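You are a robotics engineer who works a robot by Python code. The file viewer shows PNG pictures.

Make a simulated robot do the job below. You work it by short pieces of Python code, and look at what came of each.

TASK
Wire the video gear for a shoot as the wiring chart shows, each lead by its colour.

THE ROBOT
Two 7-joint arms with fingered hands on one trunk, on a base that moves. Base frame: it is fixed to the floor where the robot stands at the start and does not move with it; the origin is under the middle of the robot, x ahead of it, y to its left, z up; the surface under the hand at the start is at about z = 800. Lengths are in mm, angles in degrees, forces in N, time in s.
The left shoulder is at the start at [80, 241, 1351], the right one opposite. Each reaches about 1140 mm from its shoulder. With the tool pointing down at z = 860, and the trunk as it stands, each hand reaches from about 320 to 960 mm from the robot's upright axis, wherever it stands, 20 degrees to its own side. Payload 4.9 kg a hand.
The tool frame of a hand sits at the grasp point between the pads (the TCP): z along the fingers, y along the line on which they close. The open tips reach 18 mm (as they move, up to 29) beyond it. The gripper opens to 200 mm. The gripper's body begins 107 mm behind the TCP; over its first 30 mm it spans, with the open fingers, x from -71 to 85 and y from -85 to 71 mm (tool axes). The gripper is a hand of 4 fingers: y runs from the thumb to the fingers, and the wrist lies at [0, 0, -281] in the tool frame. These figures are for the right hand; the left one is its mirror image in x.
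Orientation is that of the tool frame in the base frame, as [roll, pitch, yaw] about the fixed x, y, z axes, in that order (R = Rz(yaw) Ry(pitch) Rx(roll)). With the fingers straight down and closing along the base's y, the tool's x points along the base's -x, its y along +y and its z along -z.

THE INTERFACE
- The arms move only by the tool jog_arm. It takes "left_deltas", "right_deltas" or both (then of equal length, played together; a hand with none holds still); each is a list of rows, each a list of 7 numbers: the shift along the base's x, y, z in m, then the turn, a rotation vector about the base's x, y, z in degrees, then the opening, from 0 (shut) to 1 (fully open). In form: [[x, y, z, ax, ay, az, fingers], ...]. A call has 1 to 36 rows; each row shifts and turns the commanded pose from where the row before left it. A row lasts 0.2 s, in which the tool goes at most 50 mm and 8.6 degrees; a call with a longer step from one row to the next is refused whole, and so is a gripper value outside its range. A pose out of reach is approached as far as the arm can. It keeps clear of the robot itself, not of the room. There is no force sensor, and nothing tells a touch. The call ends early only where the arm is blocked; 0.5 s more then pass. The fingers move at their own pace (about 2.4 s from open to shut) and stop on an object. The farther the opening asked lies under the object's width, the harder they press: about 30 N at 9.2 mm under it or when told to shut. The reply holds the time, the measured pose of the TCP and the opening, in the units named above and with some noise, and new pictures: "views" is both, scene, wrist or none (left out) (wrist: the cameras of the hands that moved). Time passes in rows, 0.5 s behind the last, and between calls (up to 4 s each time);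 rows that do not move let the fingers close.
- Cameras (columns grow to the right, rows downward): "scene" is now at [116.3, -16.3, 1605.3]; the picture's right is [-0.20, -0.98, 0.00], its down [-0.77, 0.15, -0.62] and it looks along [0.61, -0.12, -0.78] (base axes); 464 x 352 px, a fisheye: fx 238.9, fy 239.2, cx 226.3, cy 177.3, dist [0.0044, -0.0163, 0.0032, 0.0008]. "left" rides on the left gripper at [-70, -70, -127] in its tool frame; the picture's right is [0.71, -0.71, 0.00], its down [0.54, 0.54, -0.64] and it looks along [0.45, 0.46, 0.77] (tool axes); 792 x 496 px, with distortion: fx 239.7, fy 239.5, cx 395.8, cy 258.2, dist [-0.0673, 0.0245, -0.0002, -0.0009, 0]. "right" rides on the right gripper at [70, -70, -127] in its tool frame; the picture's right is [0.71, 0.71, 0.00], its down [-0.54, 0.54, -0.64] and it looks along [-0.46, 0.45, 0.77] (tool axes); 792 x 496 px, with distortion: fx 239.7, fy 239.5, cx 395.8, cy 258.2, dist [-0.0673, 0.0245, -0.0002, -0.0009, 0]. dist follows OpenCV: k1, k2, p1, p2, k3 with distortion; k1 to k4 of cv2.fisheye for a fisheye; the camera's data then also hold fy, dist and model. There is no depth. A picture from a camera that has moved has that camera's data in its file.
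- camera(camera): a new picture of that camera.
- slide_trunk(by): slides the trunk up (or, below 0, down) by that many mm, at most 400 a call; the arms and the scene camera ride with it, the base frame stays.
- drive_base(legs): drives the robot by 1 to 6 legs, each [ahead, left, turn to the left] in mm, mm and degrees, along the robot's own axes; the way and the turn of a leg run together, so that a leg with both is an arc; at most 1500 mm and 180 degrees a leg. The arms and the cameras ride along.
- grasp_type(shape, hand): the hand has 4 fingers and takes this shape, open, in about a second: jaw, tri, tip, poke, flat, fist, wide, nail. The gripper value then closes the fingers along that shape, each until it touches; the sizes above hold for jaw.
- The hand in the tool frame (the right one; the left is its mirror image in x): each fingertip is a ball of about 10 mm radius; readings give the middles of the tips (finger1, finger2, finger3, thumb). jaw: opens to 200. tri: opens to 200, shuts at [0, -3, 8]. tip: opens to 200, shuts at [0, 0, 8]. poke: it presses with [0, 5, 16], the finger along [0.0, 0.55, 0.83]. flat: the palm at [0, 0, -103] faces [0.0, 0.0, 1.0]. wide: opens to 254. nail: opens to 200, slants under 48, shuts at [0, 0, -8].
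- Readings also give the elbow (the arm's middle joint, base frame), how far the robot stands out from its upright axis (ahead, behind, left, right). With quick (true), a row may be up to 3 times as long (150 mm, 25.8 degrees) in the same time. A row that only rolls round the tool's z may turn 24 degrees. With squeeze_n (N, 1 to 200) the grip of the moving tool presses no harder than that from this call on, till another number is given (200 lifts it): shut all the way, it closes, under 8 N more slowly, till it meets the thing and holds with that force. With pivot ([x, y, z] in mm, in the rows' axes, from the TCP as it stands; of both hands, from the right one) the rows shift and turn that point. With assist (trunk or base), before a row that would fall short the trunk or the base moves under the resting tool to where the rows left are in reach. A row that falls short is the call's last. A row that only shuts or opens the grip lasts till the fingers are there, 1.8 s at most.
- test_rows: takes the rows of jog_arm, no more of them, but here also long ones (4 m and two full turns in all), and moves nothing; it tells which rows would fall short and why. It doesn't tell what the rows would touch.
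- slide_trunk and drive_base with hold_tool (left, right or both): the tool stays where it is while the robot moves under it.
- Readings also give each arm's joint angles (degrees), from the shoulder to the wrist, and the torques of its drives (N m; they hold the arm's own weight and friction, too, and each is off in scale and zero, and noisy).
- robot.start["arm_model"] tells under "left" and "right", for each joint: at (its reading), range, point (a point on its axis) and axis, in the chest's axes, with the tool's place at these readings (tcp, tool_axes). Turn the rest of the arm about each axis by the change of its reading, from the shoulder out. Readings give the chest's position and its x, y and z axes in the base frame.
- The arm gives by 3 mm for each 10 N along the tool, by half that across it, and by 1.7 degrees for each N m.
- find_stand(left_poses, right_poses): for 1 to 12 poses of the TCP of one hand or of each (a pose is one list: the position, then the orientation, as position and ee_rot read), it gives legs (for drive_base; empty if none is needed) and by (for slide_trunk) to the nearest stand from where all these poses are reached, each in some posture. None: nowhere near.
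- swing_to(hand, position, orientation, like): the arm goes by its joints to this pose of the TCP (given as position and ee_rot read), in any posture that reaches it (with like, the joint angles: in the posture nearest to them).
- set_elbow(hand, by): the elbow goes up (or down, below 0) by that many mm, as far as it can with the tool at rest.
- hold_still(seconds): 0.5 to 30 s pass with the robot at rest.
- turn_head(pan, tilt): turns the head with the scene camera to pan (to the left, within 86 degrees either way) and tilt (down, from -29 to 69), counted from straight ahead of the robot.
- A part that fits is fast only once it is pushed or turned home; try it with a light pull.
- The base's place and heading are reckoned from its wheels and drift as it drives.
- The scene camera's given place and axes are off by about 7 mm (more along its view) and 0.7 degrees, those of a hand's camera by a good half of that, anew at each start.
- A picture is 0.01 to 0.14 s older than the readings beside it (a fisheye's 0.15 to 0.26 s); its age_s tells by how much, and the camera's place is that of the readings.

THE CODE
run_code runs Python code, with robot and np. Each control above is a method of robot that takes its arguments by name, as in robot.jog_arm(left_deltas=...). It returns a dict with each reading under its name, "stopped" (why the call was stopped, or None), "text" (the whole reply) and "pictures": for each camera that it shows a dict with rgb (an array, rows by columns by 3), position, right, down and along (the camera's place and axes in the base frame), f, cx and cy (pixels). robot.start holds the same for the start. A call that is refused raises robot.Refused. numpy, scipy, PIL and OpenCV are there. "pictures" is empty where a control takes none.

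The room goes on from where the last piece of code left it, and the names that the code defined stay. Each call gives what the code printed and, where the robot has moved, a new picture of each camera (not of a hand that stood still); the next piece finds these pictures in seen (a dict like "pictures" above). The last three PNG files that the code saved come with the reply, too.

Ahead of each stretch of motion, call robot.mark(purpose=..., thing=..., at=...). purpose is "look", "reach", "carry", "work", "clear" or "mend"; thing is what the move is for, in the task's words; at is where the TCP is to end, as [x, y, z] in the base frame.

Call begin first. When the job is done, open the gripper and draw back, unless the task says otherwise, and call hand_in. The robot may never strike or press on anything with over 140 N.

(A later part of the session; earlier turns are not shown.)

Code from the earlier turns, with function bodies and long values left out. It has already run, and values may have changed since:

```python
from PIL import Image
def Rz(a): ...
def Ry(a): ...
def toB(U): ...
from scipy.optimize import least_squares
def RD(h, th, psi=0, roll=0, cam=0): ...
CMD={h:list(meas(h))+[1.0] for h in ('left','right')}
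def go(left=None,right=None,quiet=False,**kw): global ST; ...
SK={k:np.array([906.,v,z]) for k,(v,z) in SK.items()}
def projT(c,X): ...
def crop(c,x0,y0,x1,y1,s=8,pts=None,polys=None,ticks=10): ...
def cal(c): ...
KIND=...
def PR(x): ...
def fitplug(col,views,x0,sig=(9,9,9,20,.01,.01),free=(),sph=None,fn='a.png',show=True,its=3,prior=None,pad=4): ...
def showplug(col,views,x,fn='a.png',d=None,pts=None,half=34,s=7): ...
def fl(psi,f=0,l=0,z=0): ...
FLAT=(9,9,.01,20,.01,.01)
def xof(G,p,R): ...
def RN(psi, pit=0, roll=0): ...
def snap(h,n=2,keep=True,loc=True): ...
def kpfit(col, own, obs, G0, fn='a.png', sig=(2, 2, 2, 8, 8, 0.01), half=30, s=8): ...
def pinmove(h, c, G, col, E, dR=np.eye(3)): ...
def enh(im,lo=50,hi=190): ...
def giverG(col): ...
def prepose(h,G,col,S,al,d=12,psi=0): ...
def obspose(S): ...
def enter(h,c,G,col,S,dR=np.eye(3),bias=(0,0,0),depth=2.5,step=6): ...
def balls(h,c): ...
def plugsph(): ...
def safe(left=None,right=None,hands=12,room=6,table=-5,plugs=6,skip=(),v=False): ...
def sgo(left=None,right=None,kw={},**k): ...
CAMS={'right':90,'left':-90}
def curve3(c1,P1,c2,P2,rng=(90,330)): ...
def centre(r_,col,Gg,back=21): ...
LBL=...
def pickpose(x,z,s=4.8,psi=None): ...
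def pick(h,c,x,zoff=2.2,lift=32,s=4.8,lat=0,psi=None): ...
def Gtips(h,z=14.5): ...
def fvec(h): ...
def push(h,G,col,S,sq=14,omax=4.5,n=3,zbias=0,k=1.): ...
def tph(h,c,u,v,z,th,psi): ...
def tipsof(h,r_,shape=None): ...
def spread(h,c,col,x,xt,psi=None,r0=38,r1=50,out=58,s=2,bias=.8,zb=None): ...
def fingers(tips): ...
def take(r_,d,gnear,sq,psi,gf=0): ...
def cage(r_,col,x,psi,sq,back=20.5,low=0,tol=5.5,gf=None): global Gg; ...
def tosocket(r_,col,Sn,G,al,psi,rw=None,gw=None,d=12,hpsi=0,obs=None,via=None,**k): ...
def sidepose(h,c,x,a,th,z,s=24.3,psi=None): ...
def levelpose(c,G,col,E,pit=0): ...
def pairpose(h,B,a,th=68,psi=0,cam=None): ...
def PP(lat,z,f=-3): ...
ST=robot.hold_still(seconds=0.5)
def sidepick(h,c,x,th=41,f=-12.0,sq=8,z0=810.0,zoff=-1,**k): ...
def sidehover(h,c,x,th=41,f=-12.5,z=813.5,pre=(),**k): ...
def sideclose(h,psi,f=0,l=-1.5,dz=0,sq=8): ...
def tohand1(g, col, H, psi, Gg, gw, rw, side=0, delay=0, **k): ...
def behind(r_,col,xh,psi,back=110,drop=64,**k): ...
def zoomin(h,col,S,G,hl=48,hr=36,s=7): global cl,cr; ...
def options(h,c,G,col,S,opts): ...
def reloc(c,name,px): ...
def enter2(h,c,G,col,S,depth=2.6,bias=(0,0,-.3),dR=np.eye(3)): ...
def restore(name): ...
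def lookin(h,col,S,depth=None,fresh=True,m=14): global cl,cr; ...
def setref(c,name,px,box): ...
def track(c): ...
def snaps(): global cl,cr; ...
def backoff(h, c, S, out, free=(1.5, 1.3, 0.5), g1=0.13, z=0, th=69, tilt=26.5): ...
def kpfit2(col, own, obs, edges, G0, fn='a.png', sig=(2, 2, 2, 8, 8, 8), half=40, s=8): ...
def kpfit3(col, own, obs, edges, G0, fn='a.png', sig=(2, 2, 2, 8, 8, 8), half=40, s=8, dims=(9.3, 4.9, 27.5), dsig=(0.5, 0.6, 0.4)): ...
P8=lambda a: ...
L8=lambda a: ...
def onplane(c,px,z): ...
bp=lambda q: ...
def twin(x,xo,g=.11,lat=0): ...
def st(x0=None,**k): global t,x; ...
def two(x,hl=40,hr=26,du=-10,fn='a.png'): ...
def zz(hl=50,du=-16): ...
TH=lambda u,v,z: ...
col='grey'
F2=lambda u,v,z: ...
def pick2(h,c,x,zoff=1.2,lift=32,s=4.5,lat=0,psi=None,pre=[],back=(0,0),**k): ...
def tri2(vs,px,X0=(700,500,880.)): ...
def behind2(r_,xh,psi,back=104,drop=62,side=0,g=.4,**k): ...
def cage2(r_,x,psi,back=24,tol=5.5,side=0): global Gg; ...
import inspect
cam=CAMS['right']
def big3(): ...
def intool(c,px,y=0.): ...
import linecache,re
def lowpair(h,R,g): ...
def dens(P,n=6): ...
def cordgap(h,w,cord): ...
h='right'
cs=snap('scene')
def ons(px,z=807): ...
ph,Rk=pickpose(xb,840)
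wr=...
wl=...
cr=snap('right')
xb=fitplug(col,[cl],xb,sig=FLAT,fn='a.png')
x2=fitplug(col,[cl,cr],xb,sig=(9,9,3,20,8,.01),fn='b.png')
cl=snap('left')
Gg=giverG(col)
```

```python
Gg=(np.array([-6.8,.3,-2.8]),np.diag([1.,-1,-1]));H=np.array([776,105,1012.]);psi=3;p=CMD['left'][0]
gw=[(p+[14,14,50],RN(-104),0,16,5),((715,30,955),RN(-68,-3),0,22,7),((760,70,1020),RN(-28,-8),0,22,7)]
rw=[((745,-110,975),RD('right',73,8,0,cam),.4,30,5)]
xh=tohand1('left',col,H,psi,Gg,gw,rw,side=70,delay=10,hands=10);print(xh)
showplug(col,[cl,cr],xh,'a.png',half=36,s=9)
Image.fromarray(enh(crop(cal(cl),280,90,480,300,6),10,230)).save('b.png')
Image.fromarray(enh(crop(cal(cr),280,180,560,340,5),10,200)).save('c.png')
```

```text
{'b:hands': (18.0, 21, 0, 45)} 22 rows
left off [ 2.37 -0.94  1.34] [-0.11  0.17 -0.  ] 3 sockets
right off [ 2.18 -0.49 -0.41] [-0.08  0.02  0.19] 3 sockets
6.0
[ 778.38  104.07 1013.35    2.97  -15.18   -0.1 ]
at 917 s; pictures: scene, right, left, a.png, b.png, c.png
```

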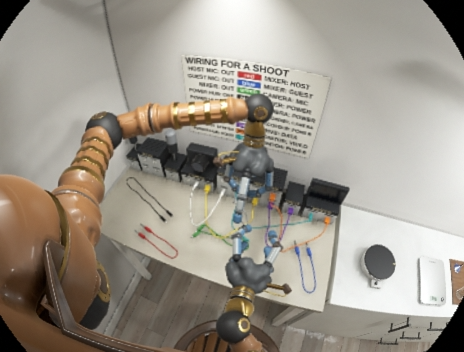

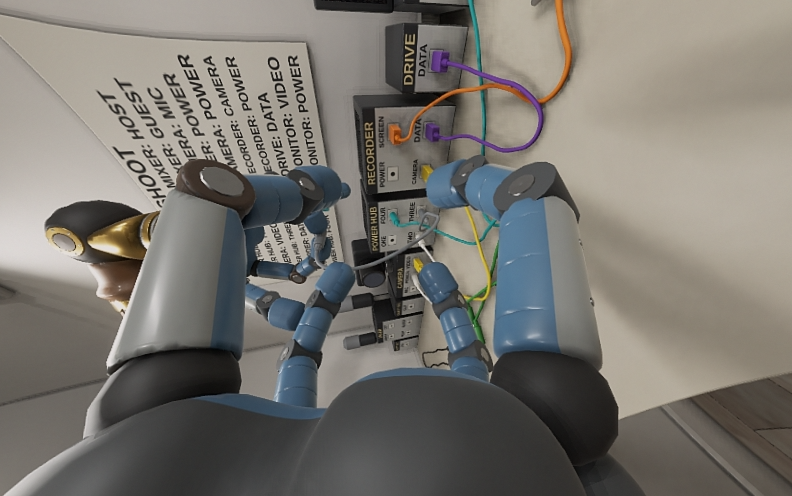

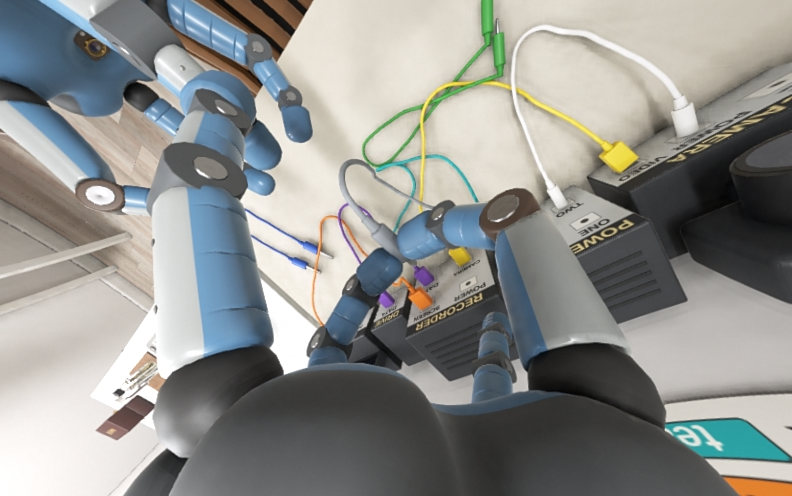

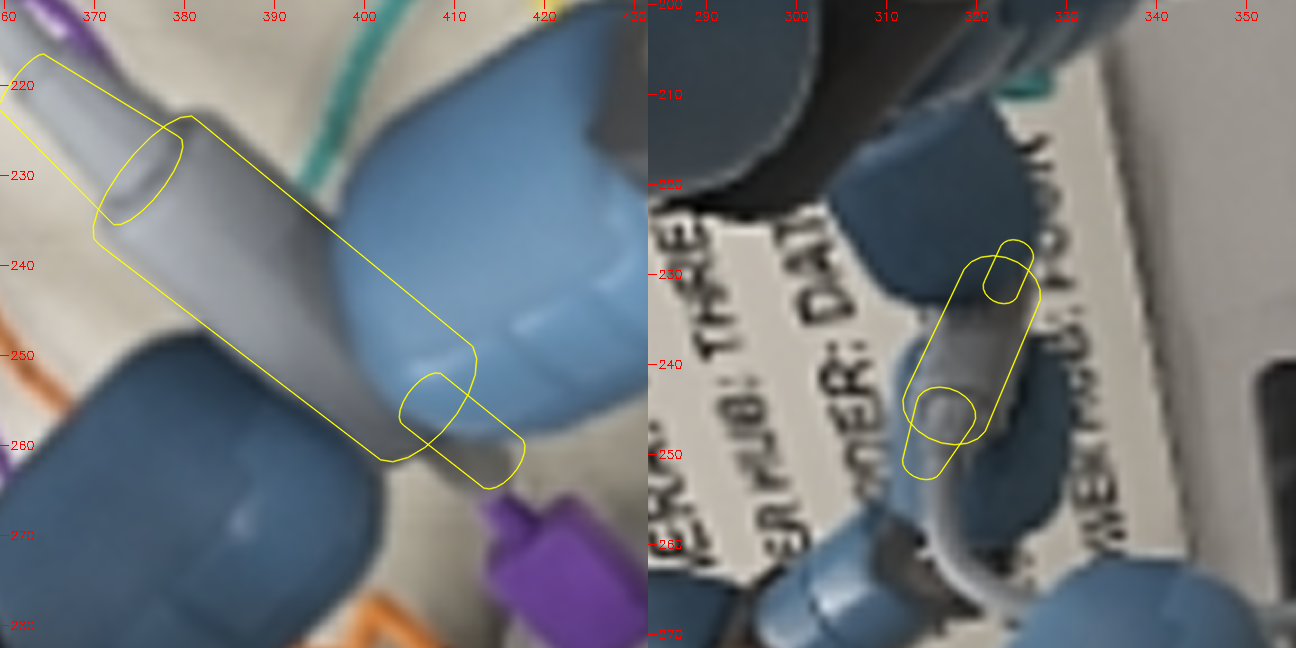

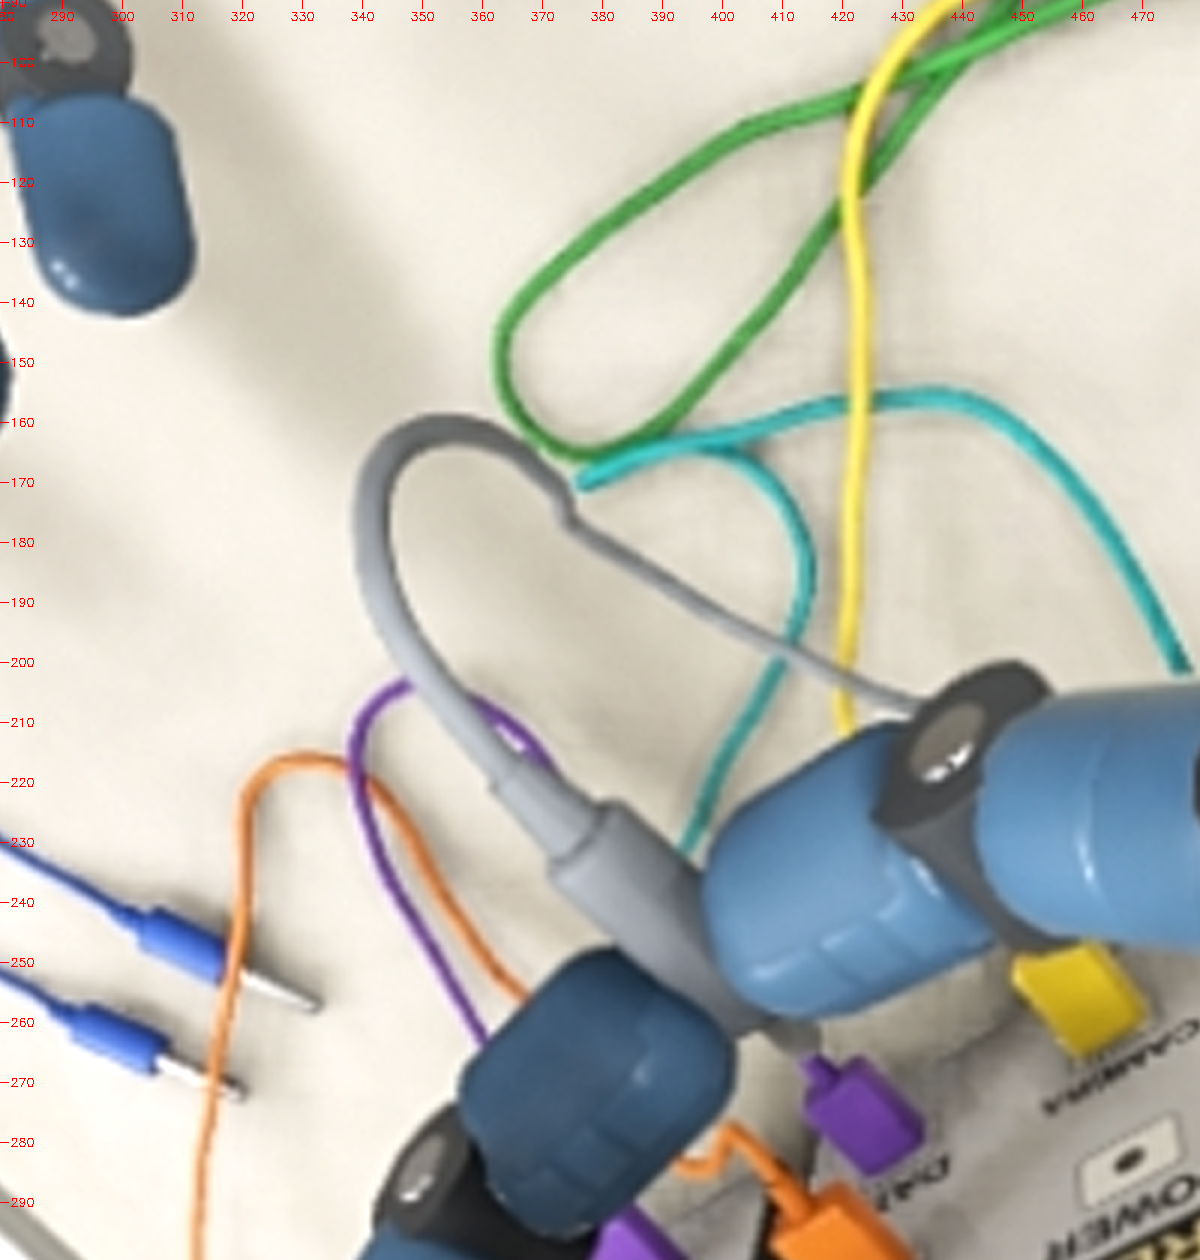

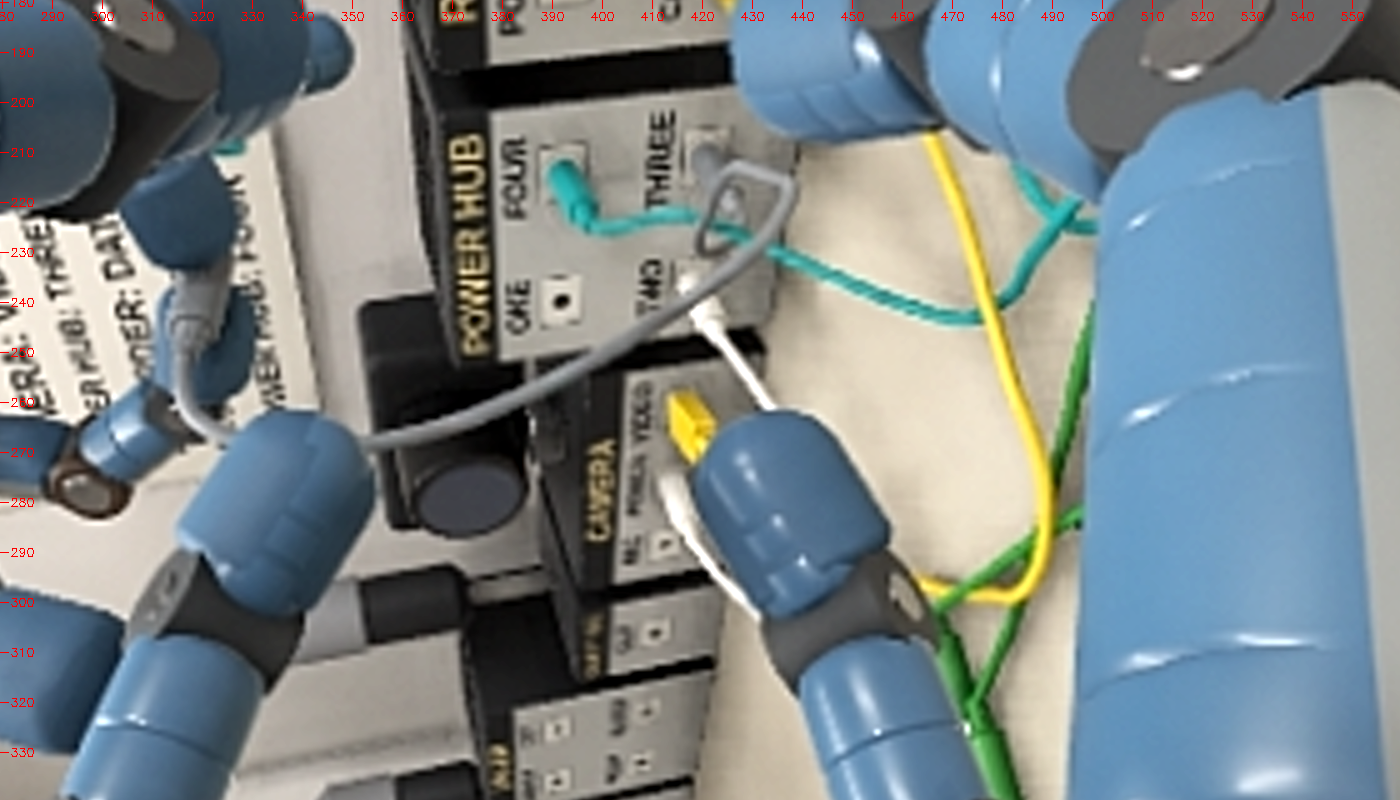

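```python
PL=[(364,218),(355,209),(347,198),(342,185),(342,172),(347,163),(355,161),(363,163),(372,170),(375,177),(390,186),(410,197),(432,208)]
PRt=[(316,252),(316,259),(319,264),(325,267.5),(338,269),(354,268),(372,264.5),(390,256),(410,244),(428,231),(436,221),(437,216)]
Y=curve3(cr,PRt,cl,PL,rng=(90,330));print(np.c_[(Y[:,:3]-xh[:3])@Rz(psi),Y[:,3]].round(1))
obs=[(cl,(-27.7,0,0),(375.3,229),.6),(cl,(-38.7,0,0),(363.7,219),.7),(cl,(8.8,0,0),(414.5,263),1.),(cr,(-27.7,0,0),(317.7,243.8),.7),(cr,(-38.7,0,0),(316,249),.7)]
x,Gg=kpfit(col,cl,obs,Gg,sig=(3,1.5,2,8,8,.01),half=30,s=10);print((balls('left',cl)[[1,3]]-x[:3])@PR(x))
def cagepath(r_,x,psi,back,sd,u_,g_,off=np.zeros(3),first=True):
    Rr=RD(r_,90,psi,0,CAMS[r_]);pc=x[:3]+PR(x)[:,0]*(13.85-back)-8*Rr[:,2]+off;g1=.17 if KIND[col]=='jack' else .155;s_=1 if r_=='left' else -1
    w=[(pc+fl(psi,-126,.5*(sd+s_*70),-52),RD(r_,77,psi,0,CAMS[r_]),g_,24)] if first else []
    return w+[(pc+fl(psi,-104,sd,-30),RD(r_,82,psi,0,CAMS[r_]),g_,22),(pc+fl(psi,-62,sd,u_-2),Rr,g_,18,4.7),(pc+fl(psi,-30,sd,u_),Rr,min(g_,.31),10),(pc+fl(psi,-14,sd*.35,u_*.35),Rr,g1+.05,7),(pc,Rr,g1,6)]
def cageplan(r_,x,psi,back,cord,sds=(-8,-4,0,4,8),us=(-4,0,4,8),gs=(.28,.34,.4)):
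    res_=[]
    for sd in sds:
      for u_ in us:
        for g_ in gs:
            o_=np.array(cordgap(r_,cagepath(r_,x,psi,back,sd,u_,g_),cord));res_.append((int(o_[:-2,0].min()),int(o_[:,1].min()),-abs(sd)-abs(u_),sd,u_,g_))
    res_.sort(reverse=True);print(res_[:8]);return res_[0][3:]
CORD=dens(Y[Y[:,3]<1.5,:3]);best=cageplan('right',x,psi,24.5,CORD)
```

```text
[[ -25.2    0.7    4.4    0.1]
 [ -36.6    1.5    4.5    0.2]
 [ -43.9    3.1    1.6    0.3]
 [ -25.8   24.9   -1.1    0.1]
 [ -54.9    4.6  -17.5    0.2]
 [ -58.     4.   -34.1    0.1]
 [ -59.4    1.9  -53.1    1.3]
 [ -64.9  -10.6  -71.4    0.1]
 [ -68.1  -24.6  -91.     0.1]
 [ -40.   -17.  -120.7    0.1]
 [ -66.4  -46.4 -116.4    0.2]
 [ -64.   -50.2 -117.9    0.2]]
res [ 0.33  0.58 -0.53 -0.11  0.05 -0.02  0.36  0.26  0.16  0.66] plug [ 778.68  103.2  1011.84    2.48  -12.25   -0.1 ] 
 in hand: centre [-6.16  1.18 -1.4 ] axis [99.87  0.85 -5.11] pin end [16.46  1.37 -2.56] | pin at [ 800.79  104.16 1007.03]
[[  7.89 -12.04   6.13]
 [  6.3   13.14   6.65]]
[(6, 6, -8, 4, -4, 0.4), (6, 6, -8, 4, -4, 0.34), (6, 6, -8, 4, -4, 0.28), (6, 6, -12, 8, -4, 0.4), (6, 6, -12, 8, -4, 0.34), (6, 6, -12, 8, -4, 0.28), (4, 4, -4, 0, -4, 0.4), (4, 4, -4, 0, -4, 0.34)]
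at 917 s; pictures: a.png
```

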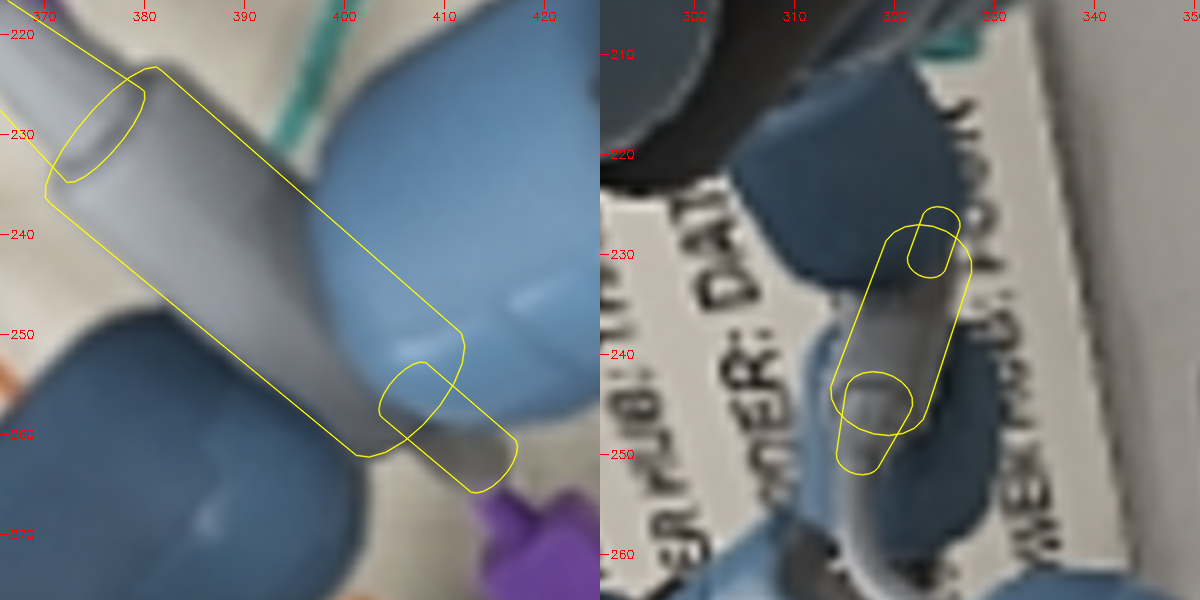

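```python
CORD=dens(Y[[0,1,2,4,5,6,7,9],:3])
o_=-cr['off']*[.5,.5,.5]-Rz(psi)[:,0]*1.0-[0,0,.6];w=cagepath('right',x+[0,0,.4,0,0,0],psi,24.5,2,0,.35,o_);print(cordgap('right',w,CORD))
robot.mark(purpose='reach',thing='second grey plug, from the other hand',at=toB(w[-1][0]).tolist())
sgo(right=w,hands=-3,kw=dict(quiet=True));d=centre('right',col,Gg,24.5);print(ST['left_finger_gap'])
```

```text
[(55, 55, 36), (62, 62, 36), (57, 57, 36), (54, 54, 36), (48, 48, 0), (36, 36, 0), (30, 30, 0), (21, 21, 18), (15, 15, 18), (14, 14, 18), (15, 15, 18), (17, 17, 18), (13, 13, 18), (15, 15, 36), (15, 15, 36), (10, 10, 36), (11, 11, 36), (13, 13, 36)]
{'b:hands': (4.1, 17, 55, 36)} 18 rows
left off [ 2.23 -1.39  1.41] [-0.12  0.18 -0.02] 3 sockets
right off [-0.26  0.08  1.13] [-0.28  0.22 -0.06] 1 sockets
ring error [1.29 0.15 2.18] [[25.5, 0.2, 8.0], [-0.1, 24.4, 8.9], [-24.7, 0.0, 7.4], [-0.2, -26.0, 7.1]]
6.0
at 922 s; pictures: scene, right, a.png
```

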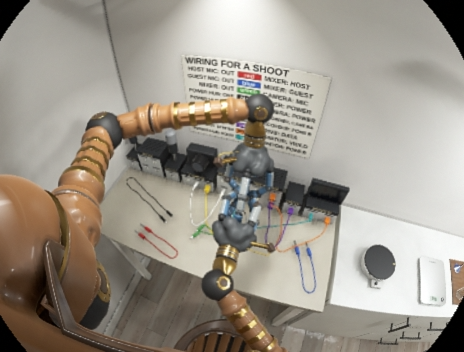

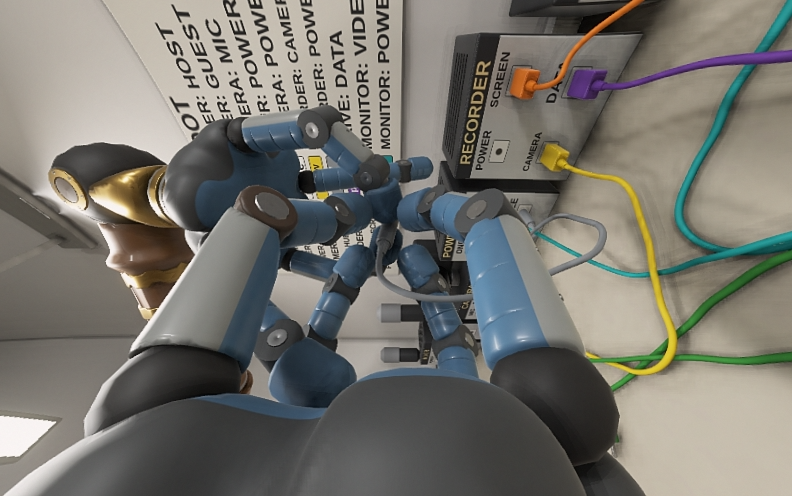

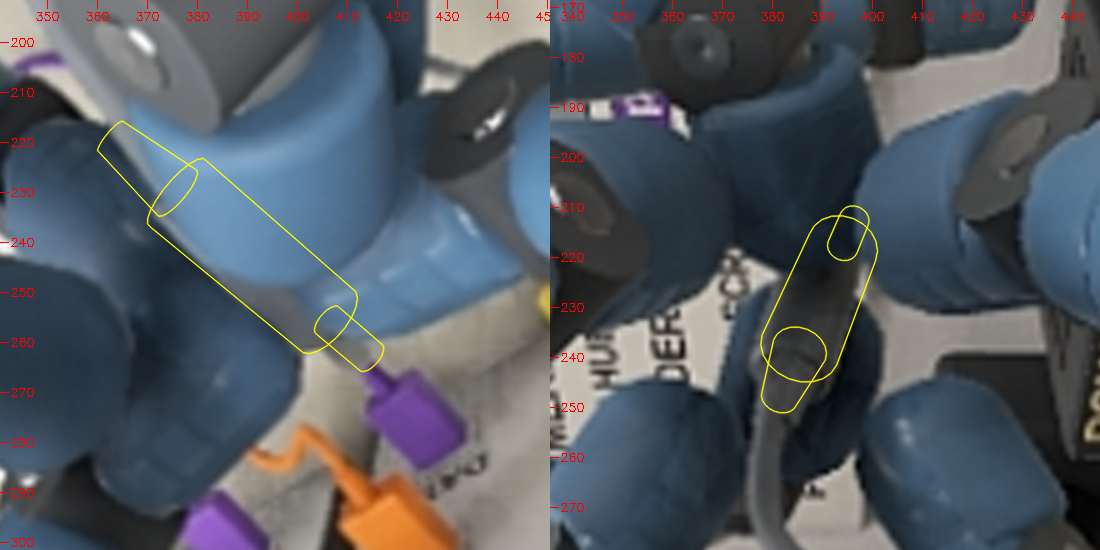

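```python
t=take('right',d+[-.4,0,1.1],.12,10,psi,0);print(np.hypot(t[:,0],t[:,1]));Gc=Gtips('right',19)
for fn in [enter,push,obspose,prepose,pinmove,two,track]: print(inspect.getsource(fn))
ks=sorted([k for k in linecache.cache if re.fullmatch(r'code\d+',k)],key=lambda k:int(k[4:]))
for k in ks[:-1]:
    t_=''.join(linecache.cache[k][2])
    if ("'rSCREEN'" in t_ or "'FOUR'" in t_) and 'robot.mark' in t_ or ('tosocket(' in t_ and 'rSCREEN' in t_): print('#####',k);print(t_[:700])
```

```text
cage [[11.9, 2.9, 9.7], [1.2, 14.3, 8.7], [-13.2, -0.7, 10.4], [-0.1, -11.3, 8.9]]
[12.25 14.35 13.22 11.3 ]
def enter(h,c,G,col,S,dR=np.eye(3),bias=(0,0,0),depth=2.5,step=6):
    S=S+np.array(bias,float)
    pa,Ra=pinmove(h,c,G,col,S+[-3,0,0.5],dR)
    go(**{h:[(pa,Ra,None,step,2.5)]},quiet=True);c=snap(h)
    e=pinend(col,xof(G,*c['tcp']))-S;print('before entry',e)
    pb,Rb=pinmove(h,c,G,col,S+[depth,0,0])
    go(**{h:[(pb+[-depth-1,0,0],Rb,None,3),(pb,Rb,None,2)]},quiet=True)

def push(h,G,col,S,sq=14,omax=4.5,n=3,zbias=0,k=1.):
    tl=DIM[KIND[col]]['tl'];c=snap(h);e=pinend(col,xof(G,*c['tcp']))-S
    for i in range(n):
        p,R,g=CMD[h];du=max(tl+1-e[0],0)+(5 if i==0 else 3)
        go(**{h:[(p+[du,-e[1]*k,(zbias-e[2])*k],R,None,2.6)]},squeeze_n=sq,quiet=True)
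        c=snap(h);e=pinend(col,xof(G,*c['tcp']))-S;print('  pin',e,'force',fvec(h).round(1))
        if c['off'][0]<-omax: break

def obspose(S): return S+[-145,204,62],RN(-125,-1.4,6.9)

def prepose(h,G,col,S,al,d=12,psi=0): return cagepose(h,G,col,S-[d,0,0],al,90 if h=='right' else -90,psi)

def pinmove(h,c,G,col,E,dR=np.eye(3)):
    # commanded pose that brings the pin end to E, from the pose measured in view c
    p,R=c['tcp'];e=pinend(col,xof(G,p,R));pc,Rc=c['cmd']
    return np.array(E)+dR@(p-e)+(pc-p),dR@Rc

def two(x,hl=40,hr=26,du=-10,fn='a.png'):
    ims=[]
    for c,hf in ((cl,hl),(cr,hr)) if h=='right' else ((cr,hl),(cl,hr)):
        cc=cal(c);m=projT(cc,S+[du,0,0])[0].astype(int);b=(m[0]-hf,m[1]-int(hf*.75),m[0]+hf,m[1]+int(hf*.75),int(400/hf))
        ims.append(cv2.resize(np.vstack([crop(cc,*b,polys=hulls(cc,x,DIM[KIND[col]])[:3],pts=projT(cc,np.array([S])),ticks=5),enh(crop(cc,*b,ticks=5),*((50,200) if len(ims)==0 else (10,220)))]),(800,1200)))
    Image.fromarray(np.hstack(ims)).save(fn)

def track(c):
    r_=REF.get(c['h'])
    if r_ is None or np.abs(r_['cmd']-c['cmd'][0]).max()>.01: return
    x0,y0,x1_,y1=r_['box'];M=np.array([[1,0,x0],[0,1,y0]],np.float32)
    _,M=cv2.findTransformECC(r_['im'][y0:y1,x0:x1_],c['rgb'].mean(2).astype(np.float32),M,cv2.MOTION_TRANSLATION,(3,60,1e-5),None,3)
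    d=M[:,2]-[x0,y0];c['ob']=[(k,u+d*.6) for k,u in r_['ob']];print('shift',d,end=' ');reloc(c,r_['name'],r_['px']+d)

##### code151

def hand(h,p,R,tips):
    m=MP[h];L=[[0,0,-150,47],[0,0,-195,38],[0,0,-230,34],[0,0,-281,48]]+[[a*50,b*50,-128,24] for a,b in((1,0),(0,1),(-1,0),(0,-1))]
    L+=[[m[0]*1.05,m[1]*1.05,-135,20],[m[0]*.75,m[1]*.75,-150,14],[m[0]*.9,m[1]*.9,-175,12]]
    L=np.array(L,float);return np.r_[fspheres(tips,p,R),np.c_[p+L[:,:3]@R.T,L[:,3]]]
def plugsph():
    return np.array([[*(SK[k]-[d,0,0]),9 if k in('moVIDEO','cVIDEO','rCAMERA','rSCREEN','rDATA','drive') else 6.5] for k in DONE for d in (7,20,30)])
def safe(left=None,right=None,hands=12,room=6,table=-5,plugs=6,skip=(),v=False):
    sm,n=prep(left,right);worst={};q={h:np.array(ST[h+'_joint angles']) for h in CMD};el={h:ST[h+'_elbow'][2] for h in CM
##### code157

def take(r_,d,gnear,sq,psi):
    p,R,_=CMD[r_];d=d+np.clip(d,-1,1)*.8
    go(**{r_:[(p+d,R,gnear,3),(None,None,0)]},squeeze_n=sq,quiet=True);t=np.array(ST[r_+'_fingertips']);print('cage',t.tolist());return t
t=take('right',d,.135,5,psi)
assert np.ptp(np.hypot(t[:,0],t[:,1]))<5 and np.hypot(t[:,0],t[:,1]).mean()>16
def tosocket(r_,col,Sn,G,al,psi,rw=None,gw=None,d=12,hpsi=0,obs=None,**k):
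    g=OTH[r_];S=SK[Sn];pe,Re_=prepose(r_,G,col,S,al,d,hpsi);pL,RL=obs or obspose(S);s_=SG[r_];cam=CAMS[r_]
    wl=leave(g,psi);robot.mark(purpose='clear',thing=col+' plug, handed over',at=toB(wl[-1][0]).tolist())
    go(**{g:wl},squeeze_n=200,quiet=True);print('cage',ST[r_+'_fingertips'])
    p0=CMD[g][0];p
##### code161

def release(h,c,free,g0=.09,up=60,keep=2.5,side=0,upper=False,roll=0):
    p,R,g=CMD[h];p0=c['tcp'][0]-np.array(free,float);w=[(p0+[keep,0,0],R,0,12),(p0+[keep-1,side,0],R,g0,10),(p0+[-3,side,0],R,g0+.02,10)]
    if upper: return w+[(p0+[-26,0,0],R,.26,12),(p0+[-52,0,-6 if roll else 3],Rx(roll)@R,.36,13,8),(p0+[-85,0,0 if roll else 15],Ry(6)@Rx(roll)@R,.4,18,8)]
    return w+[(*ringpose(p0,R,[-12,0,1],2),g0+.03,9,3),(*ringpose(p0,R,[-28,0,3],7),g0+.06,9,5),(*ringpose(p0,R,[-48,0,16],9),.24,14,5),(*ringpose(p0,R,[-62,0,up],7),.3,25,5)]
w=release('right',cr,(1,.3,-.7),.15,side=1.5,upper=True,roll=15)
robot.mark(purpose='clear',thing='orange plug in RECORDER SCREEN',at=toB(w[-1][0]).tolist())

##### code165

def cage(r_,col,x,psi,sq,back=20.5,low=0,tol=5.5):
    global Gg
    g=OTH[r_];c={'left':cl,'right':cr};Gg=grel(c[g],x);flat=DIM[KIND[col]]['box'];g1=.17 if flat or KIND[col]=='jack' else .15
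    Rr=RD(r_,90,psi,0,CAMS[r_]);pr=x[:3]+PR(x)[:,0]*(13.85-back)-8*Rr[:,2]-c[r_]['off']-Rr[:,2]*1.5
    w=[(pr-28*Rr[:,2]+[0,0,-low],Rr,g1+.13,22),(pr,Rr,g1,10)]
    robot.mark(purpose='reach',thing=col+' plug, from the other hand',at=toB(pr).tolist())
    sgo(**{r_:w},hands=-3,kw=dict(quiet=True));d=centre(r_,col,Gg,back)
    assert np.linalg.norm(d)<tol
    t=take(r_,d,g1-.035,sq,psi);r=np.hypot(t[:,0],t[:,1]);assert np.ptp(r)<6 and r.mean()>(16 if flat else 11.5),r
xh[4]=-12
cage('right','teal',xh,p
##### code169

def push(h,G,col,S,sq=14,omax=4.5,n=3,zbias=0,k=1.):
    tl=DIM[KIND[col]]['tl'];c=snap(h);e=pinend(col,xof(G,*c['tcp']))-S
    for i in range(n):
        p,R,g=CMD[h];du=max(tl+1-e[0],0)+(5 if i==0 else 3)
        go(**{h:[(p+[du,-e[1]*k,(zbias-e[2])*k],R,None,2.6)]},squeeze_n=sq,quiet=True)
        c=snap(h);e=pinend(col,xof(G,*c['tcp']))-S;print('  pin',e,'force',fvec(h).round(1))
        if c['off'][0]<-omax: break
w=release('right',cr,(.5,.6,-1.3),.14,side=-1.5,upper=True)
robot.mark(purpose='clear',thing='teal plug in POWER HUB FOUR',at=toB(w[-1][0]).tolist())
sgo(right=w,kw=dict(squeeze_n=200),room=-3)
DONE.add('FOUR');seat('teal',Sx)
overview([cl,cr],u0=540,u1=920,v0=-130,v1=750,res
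at 923 s; pictures: scene, right
```

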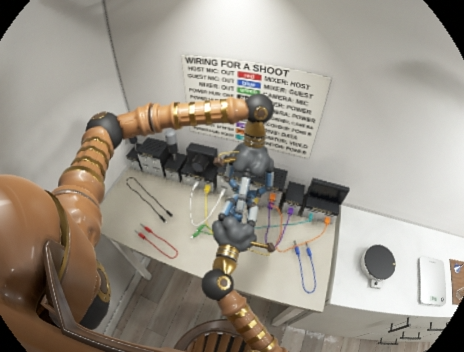

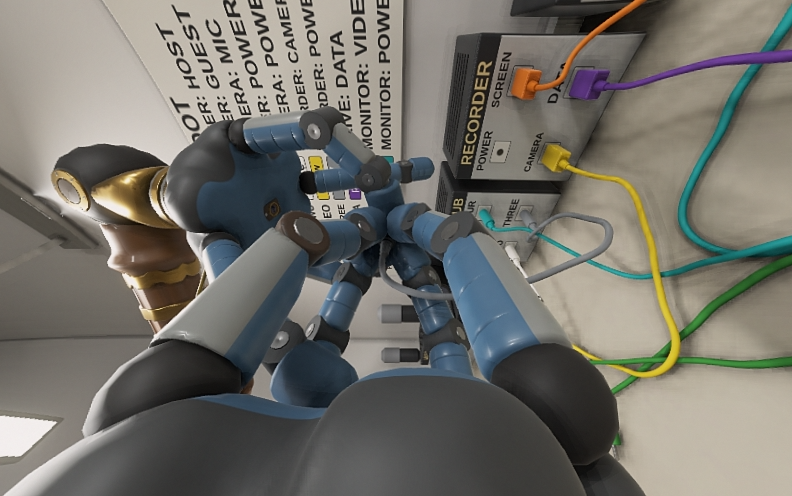

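```python
S=Sx=SK['rPOWER'];EXCL={'rPOWER'};print(S)
pL,RL=S+[-153,76,127],RN(-61,28,-45);p0=CMD['left'][0]+fl(psi,38,0,55)
rw=[(None,None,None)]*3+[((778,98,985),RD('right',89,2,0,90),None,16,4),((812,92,930),RD('right',88,0,0,90),None,20,5)]
gw=[(p0+[-20,10,26],RN(0,-9),None,20),((772,185,1135),RN(-20,0,-10),None,30),((752,238,1118),RN(-45,15,-28),None,26),(pL+[0,45,40],RN(-57,25,-42),None,20),(pL,RL,None,15)]
x=tosocket('right',col,'rPOWER',Gc,1,psi,rw=rw,gw=gw,d=9,via=[-20,0,8],obs=(pL,RL));T0=np.array(ST['right_joint torques'])
cl=snap('left',6);cr=snap('right',4);zz()
```

```text
[904.02  88.92 894.1 ]
cage [[13.2, 2.0, 8.8], [-0.5, 15.1, 6.9], [-13.0, -1.2, 9.3], [0.2, -9.1, 9.3]]
{} 19 rows
left pos [ 752.79  165.24 1024.4 ] err [1.77 0.32 3.3 ] rot [-0.13  0.03 -0.25] gap 39.3 q [  61.2   58.6  -80.2  100.8  112.6 -100.6 -117.6] el [ 522.57  533.36 1121.3 ]
right pos [856.73  87.37 896.4 ] err [ 3.35 -0.04  0.97] rot [-0.19  0.06  0.06] gap 1.1 q [-16.7  -1.3 -34.4  97.2 -84.7 -51.  -53.6] el [ 311.74 -236.    903.5 ]
no sockets
left off [ 2.57 -0.25  2.4 ] [-0.1   0.07 -0.2 ] 0 sockets
no sockets
right off [ 3.51 -0.59  0.49] [-0.14  0.07  0.  ] 0 sockets
plug [875.88  88.34 894.96   0.    -1.07  -0.14] pin-socket [-5.49 -0.59  0.43]
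[[13.2, 2.0, 8.8], [0.0, 15.6, 8.7], [-13.0, -1.2, 9.3], [0.2, -9.1, 9.3]] [0.94, 19.77, -0.25, 17.33, -2.5, 0.6, -0.38]
no sockets
left off [ 2.57 -0.25  2.4 ] [-0.1   0.07 -0.2 ] 0 sockets
no sockets
right off [ 3.51 -0.59  0.49] [-0.14  0.07  0.  ] 0 sockets
socket px [[690.22  67.98]]
at 929 s; pictures: scene, right, left, a.png, b.png, c.png
```

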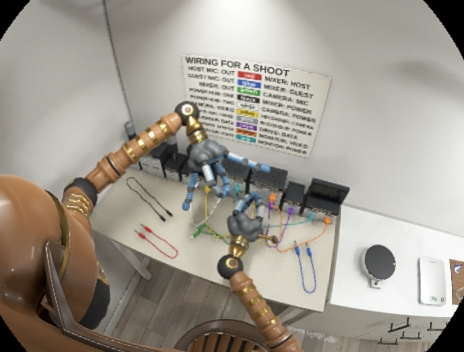

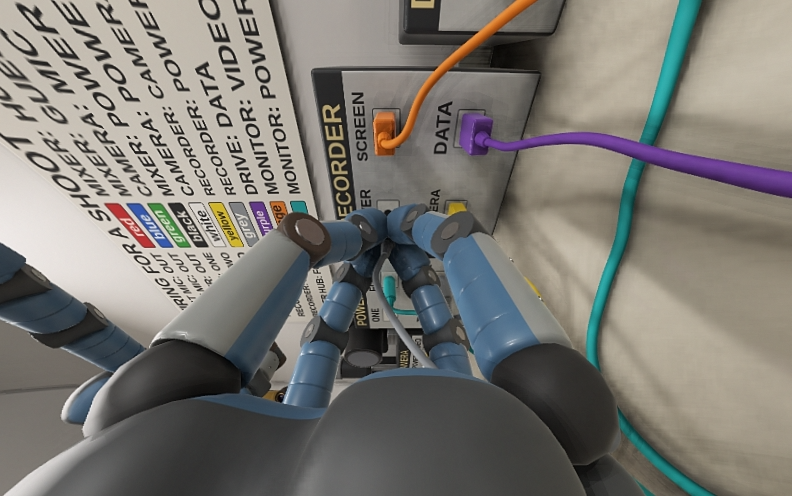

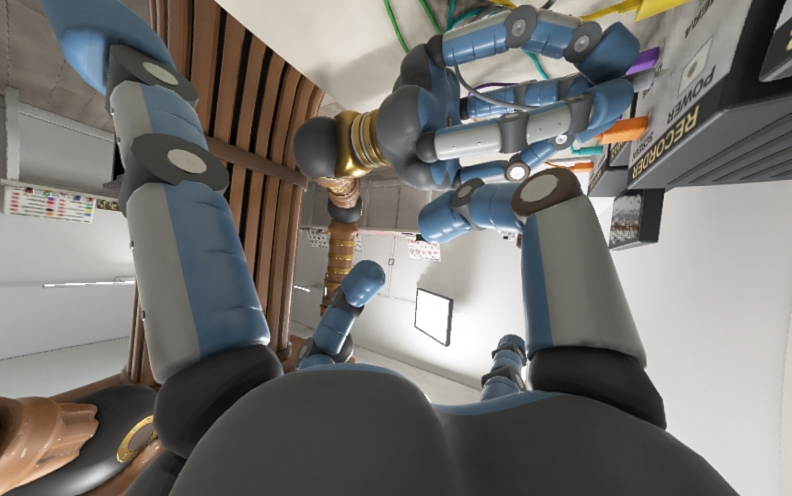

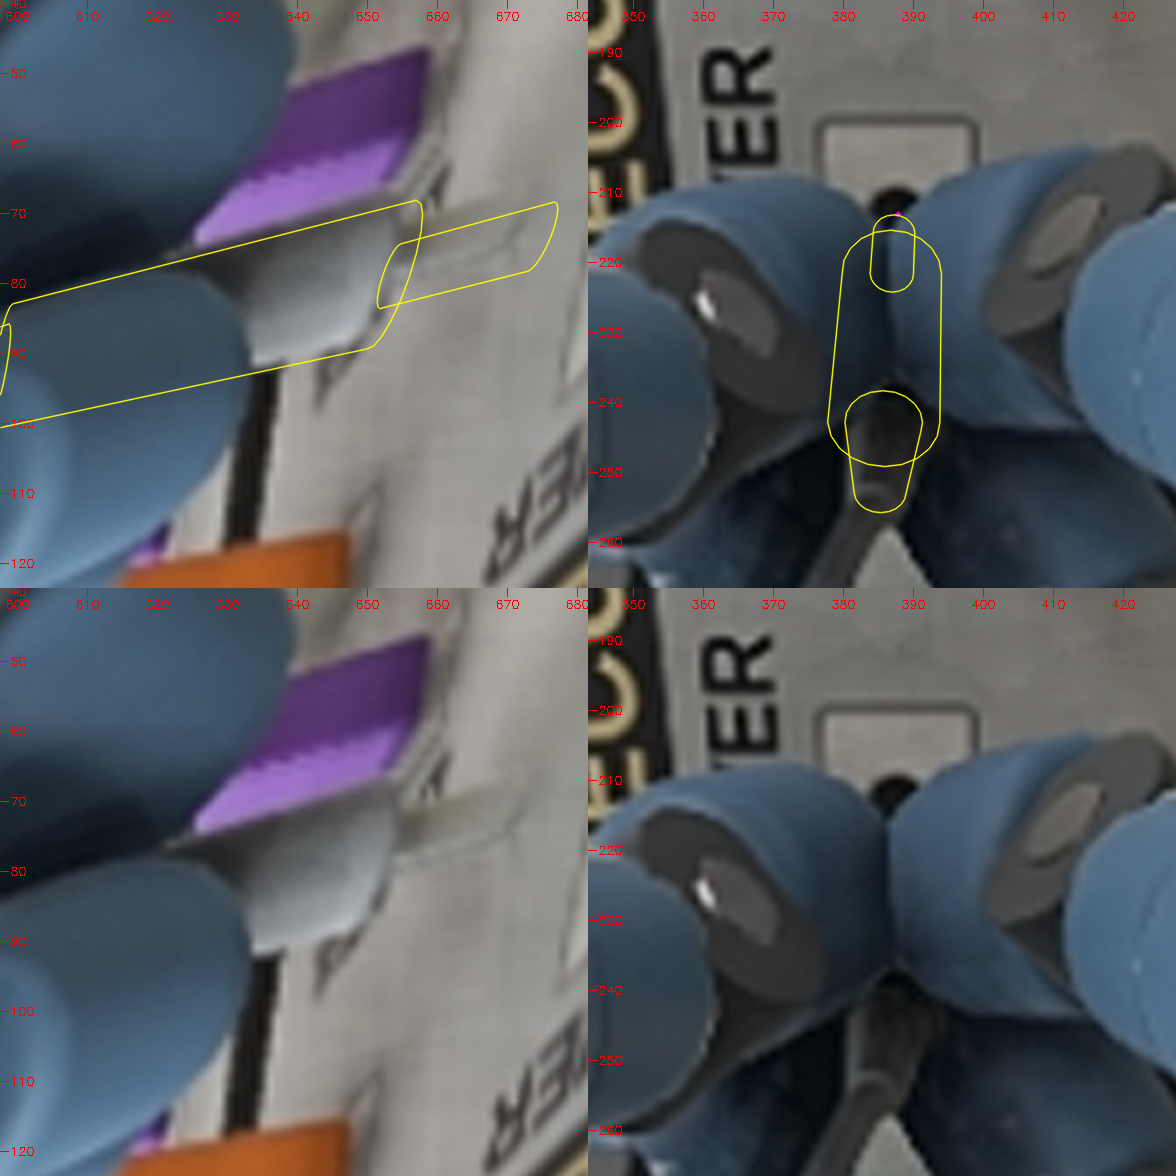

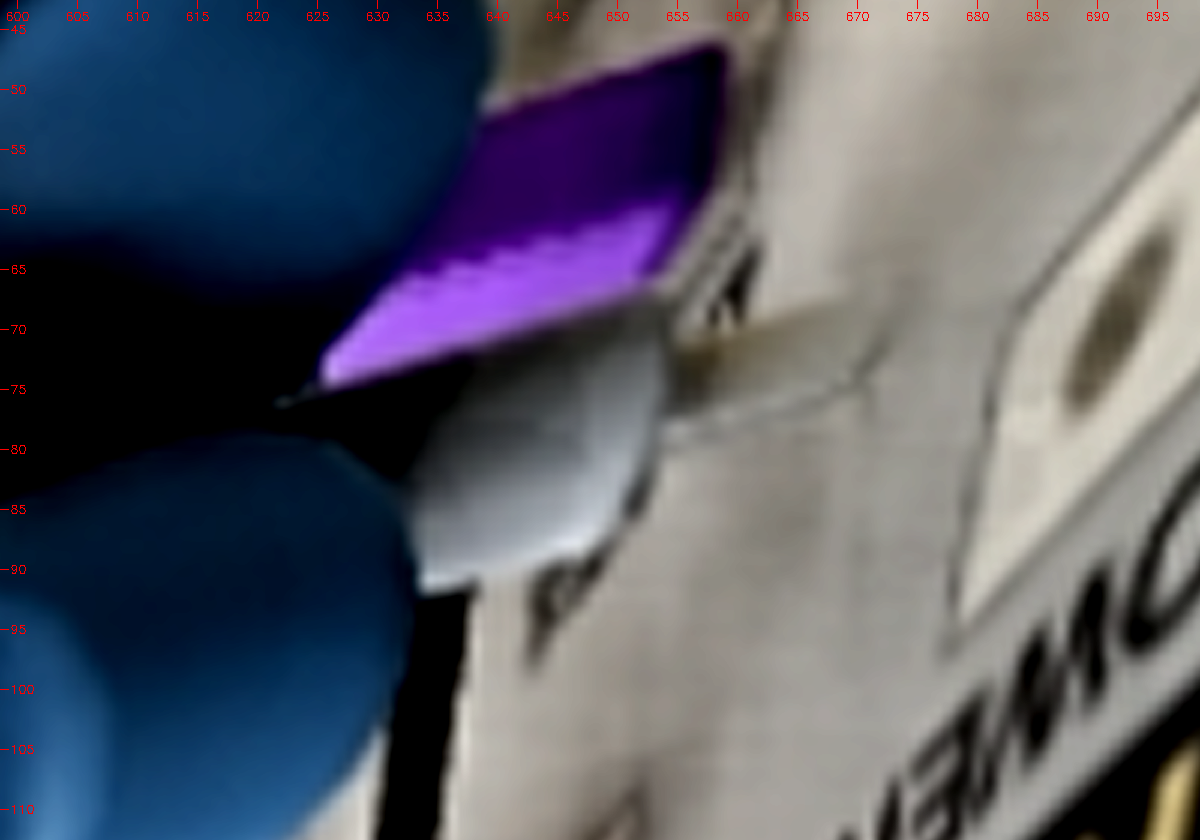

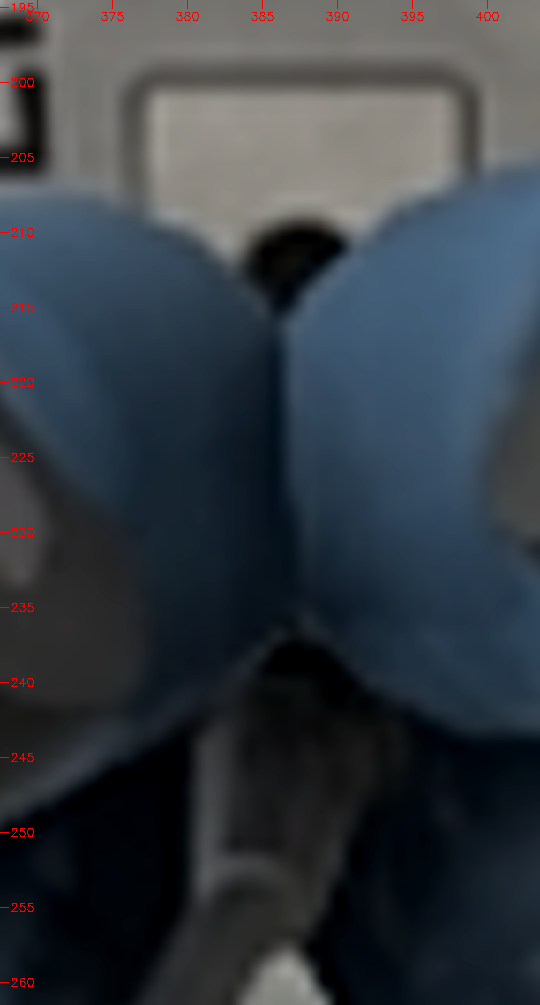

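```python
cl['ob']=cl.get('ob',[]);cr['ob']=cr.get('ob',[])
reloc(cl,'rPOWER',(691.8,69.2));setref(cl,'rPOWER',(691.8,69.2),(668,88,715,130));reloc(cr,'rPOWER',(387.3,212.6))
obs=[(cl,0,(650,78),.5),(cl,8.8,(671.3,71),.8),(cr,-38.7,(384.8,254.5),np.array([.5,.8])),(cr,-27.7,(387.2,243),.8)]
x,G=kpfit2(col,cr,obs,[(cl,(0,0),(638,81.3),.4),(cl,(0,0),(662,74),.4)],Gc,sig=(3,1.5,1.5,5,6,.01),half=38,s=9)
print(G[0],G[1][:,0],(balls('right',cr)-x[:3])@PR(x))
```

```text
off [ 1.87 -0.02  1.67]
off [ 3.33 -0.26  0.08]
res [ 0.  -0.7 -0.2  0.3  0.1 -0.8 -0.9  0.8 -0.6  0.8] 
plug [873.71  87.91 893.17   0.04  -4.69  -0.14] pin-socket [-7.73 -1.   -2.78] +- [0.35 1.44 0.89]
[ 0.89  1.97 17.04] [0.04 0.05 1.  ] [[-7.68 -8.68 -9.23]
 [-7.75 10.27 -9.52]
 [-8.48  7.58 11.55]
 [-8.25 -7.34  7.81]]
at 929 s; pictures: a.png
```

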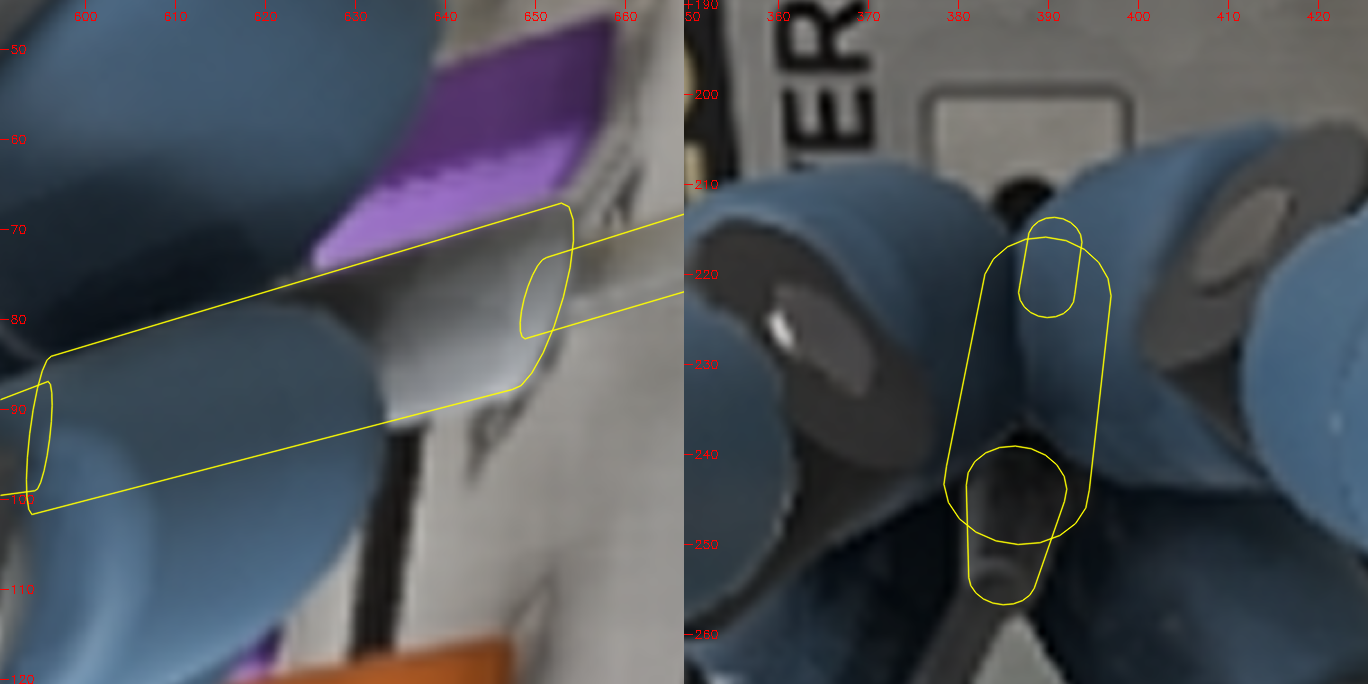

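```python
robot.mark(purpose='work',thing='grey plug into '+LBL['rPOWER'],at=toB(CMD[h][0]+[17,1,1]).tolist())
enter2(h,cr,G,col,S,depth=3.2,bias=(0,0,0),dR=Ry(-3.5));st()
```

```text
no sockets
right off [ 1.85 -0.47  1.58] [-0.06 -0.09 -0.08] 0 sockets
before entry [-3.07 -0.26  1.82]
no sockets
left off [ 1.79 -0.26  2.65] [ 0.03  0.11 -0.3 ] 0 sockets
right off [2.15 0.08 8.81] [-0.08 -0.03 -0.02] 1 sockets
shift [ 1.5  -0.81] off [ 1.55 -0.03  2.16]
pin [3.5 0.7 6.5] ring [-27.2   1.1   7.2] tilt -2.5 F [-6.6 -1.1  0.6] r [13.4 15.6 13.1  9.1] table 35.7
at 931 s; pictures: scene, right, a.png
```

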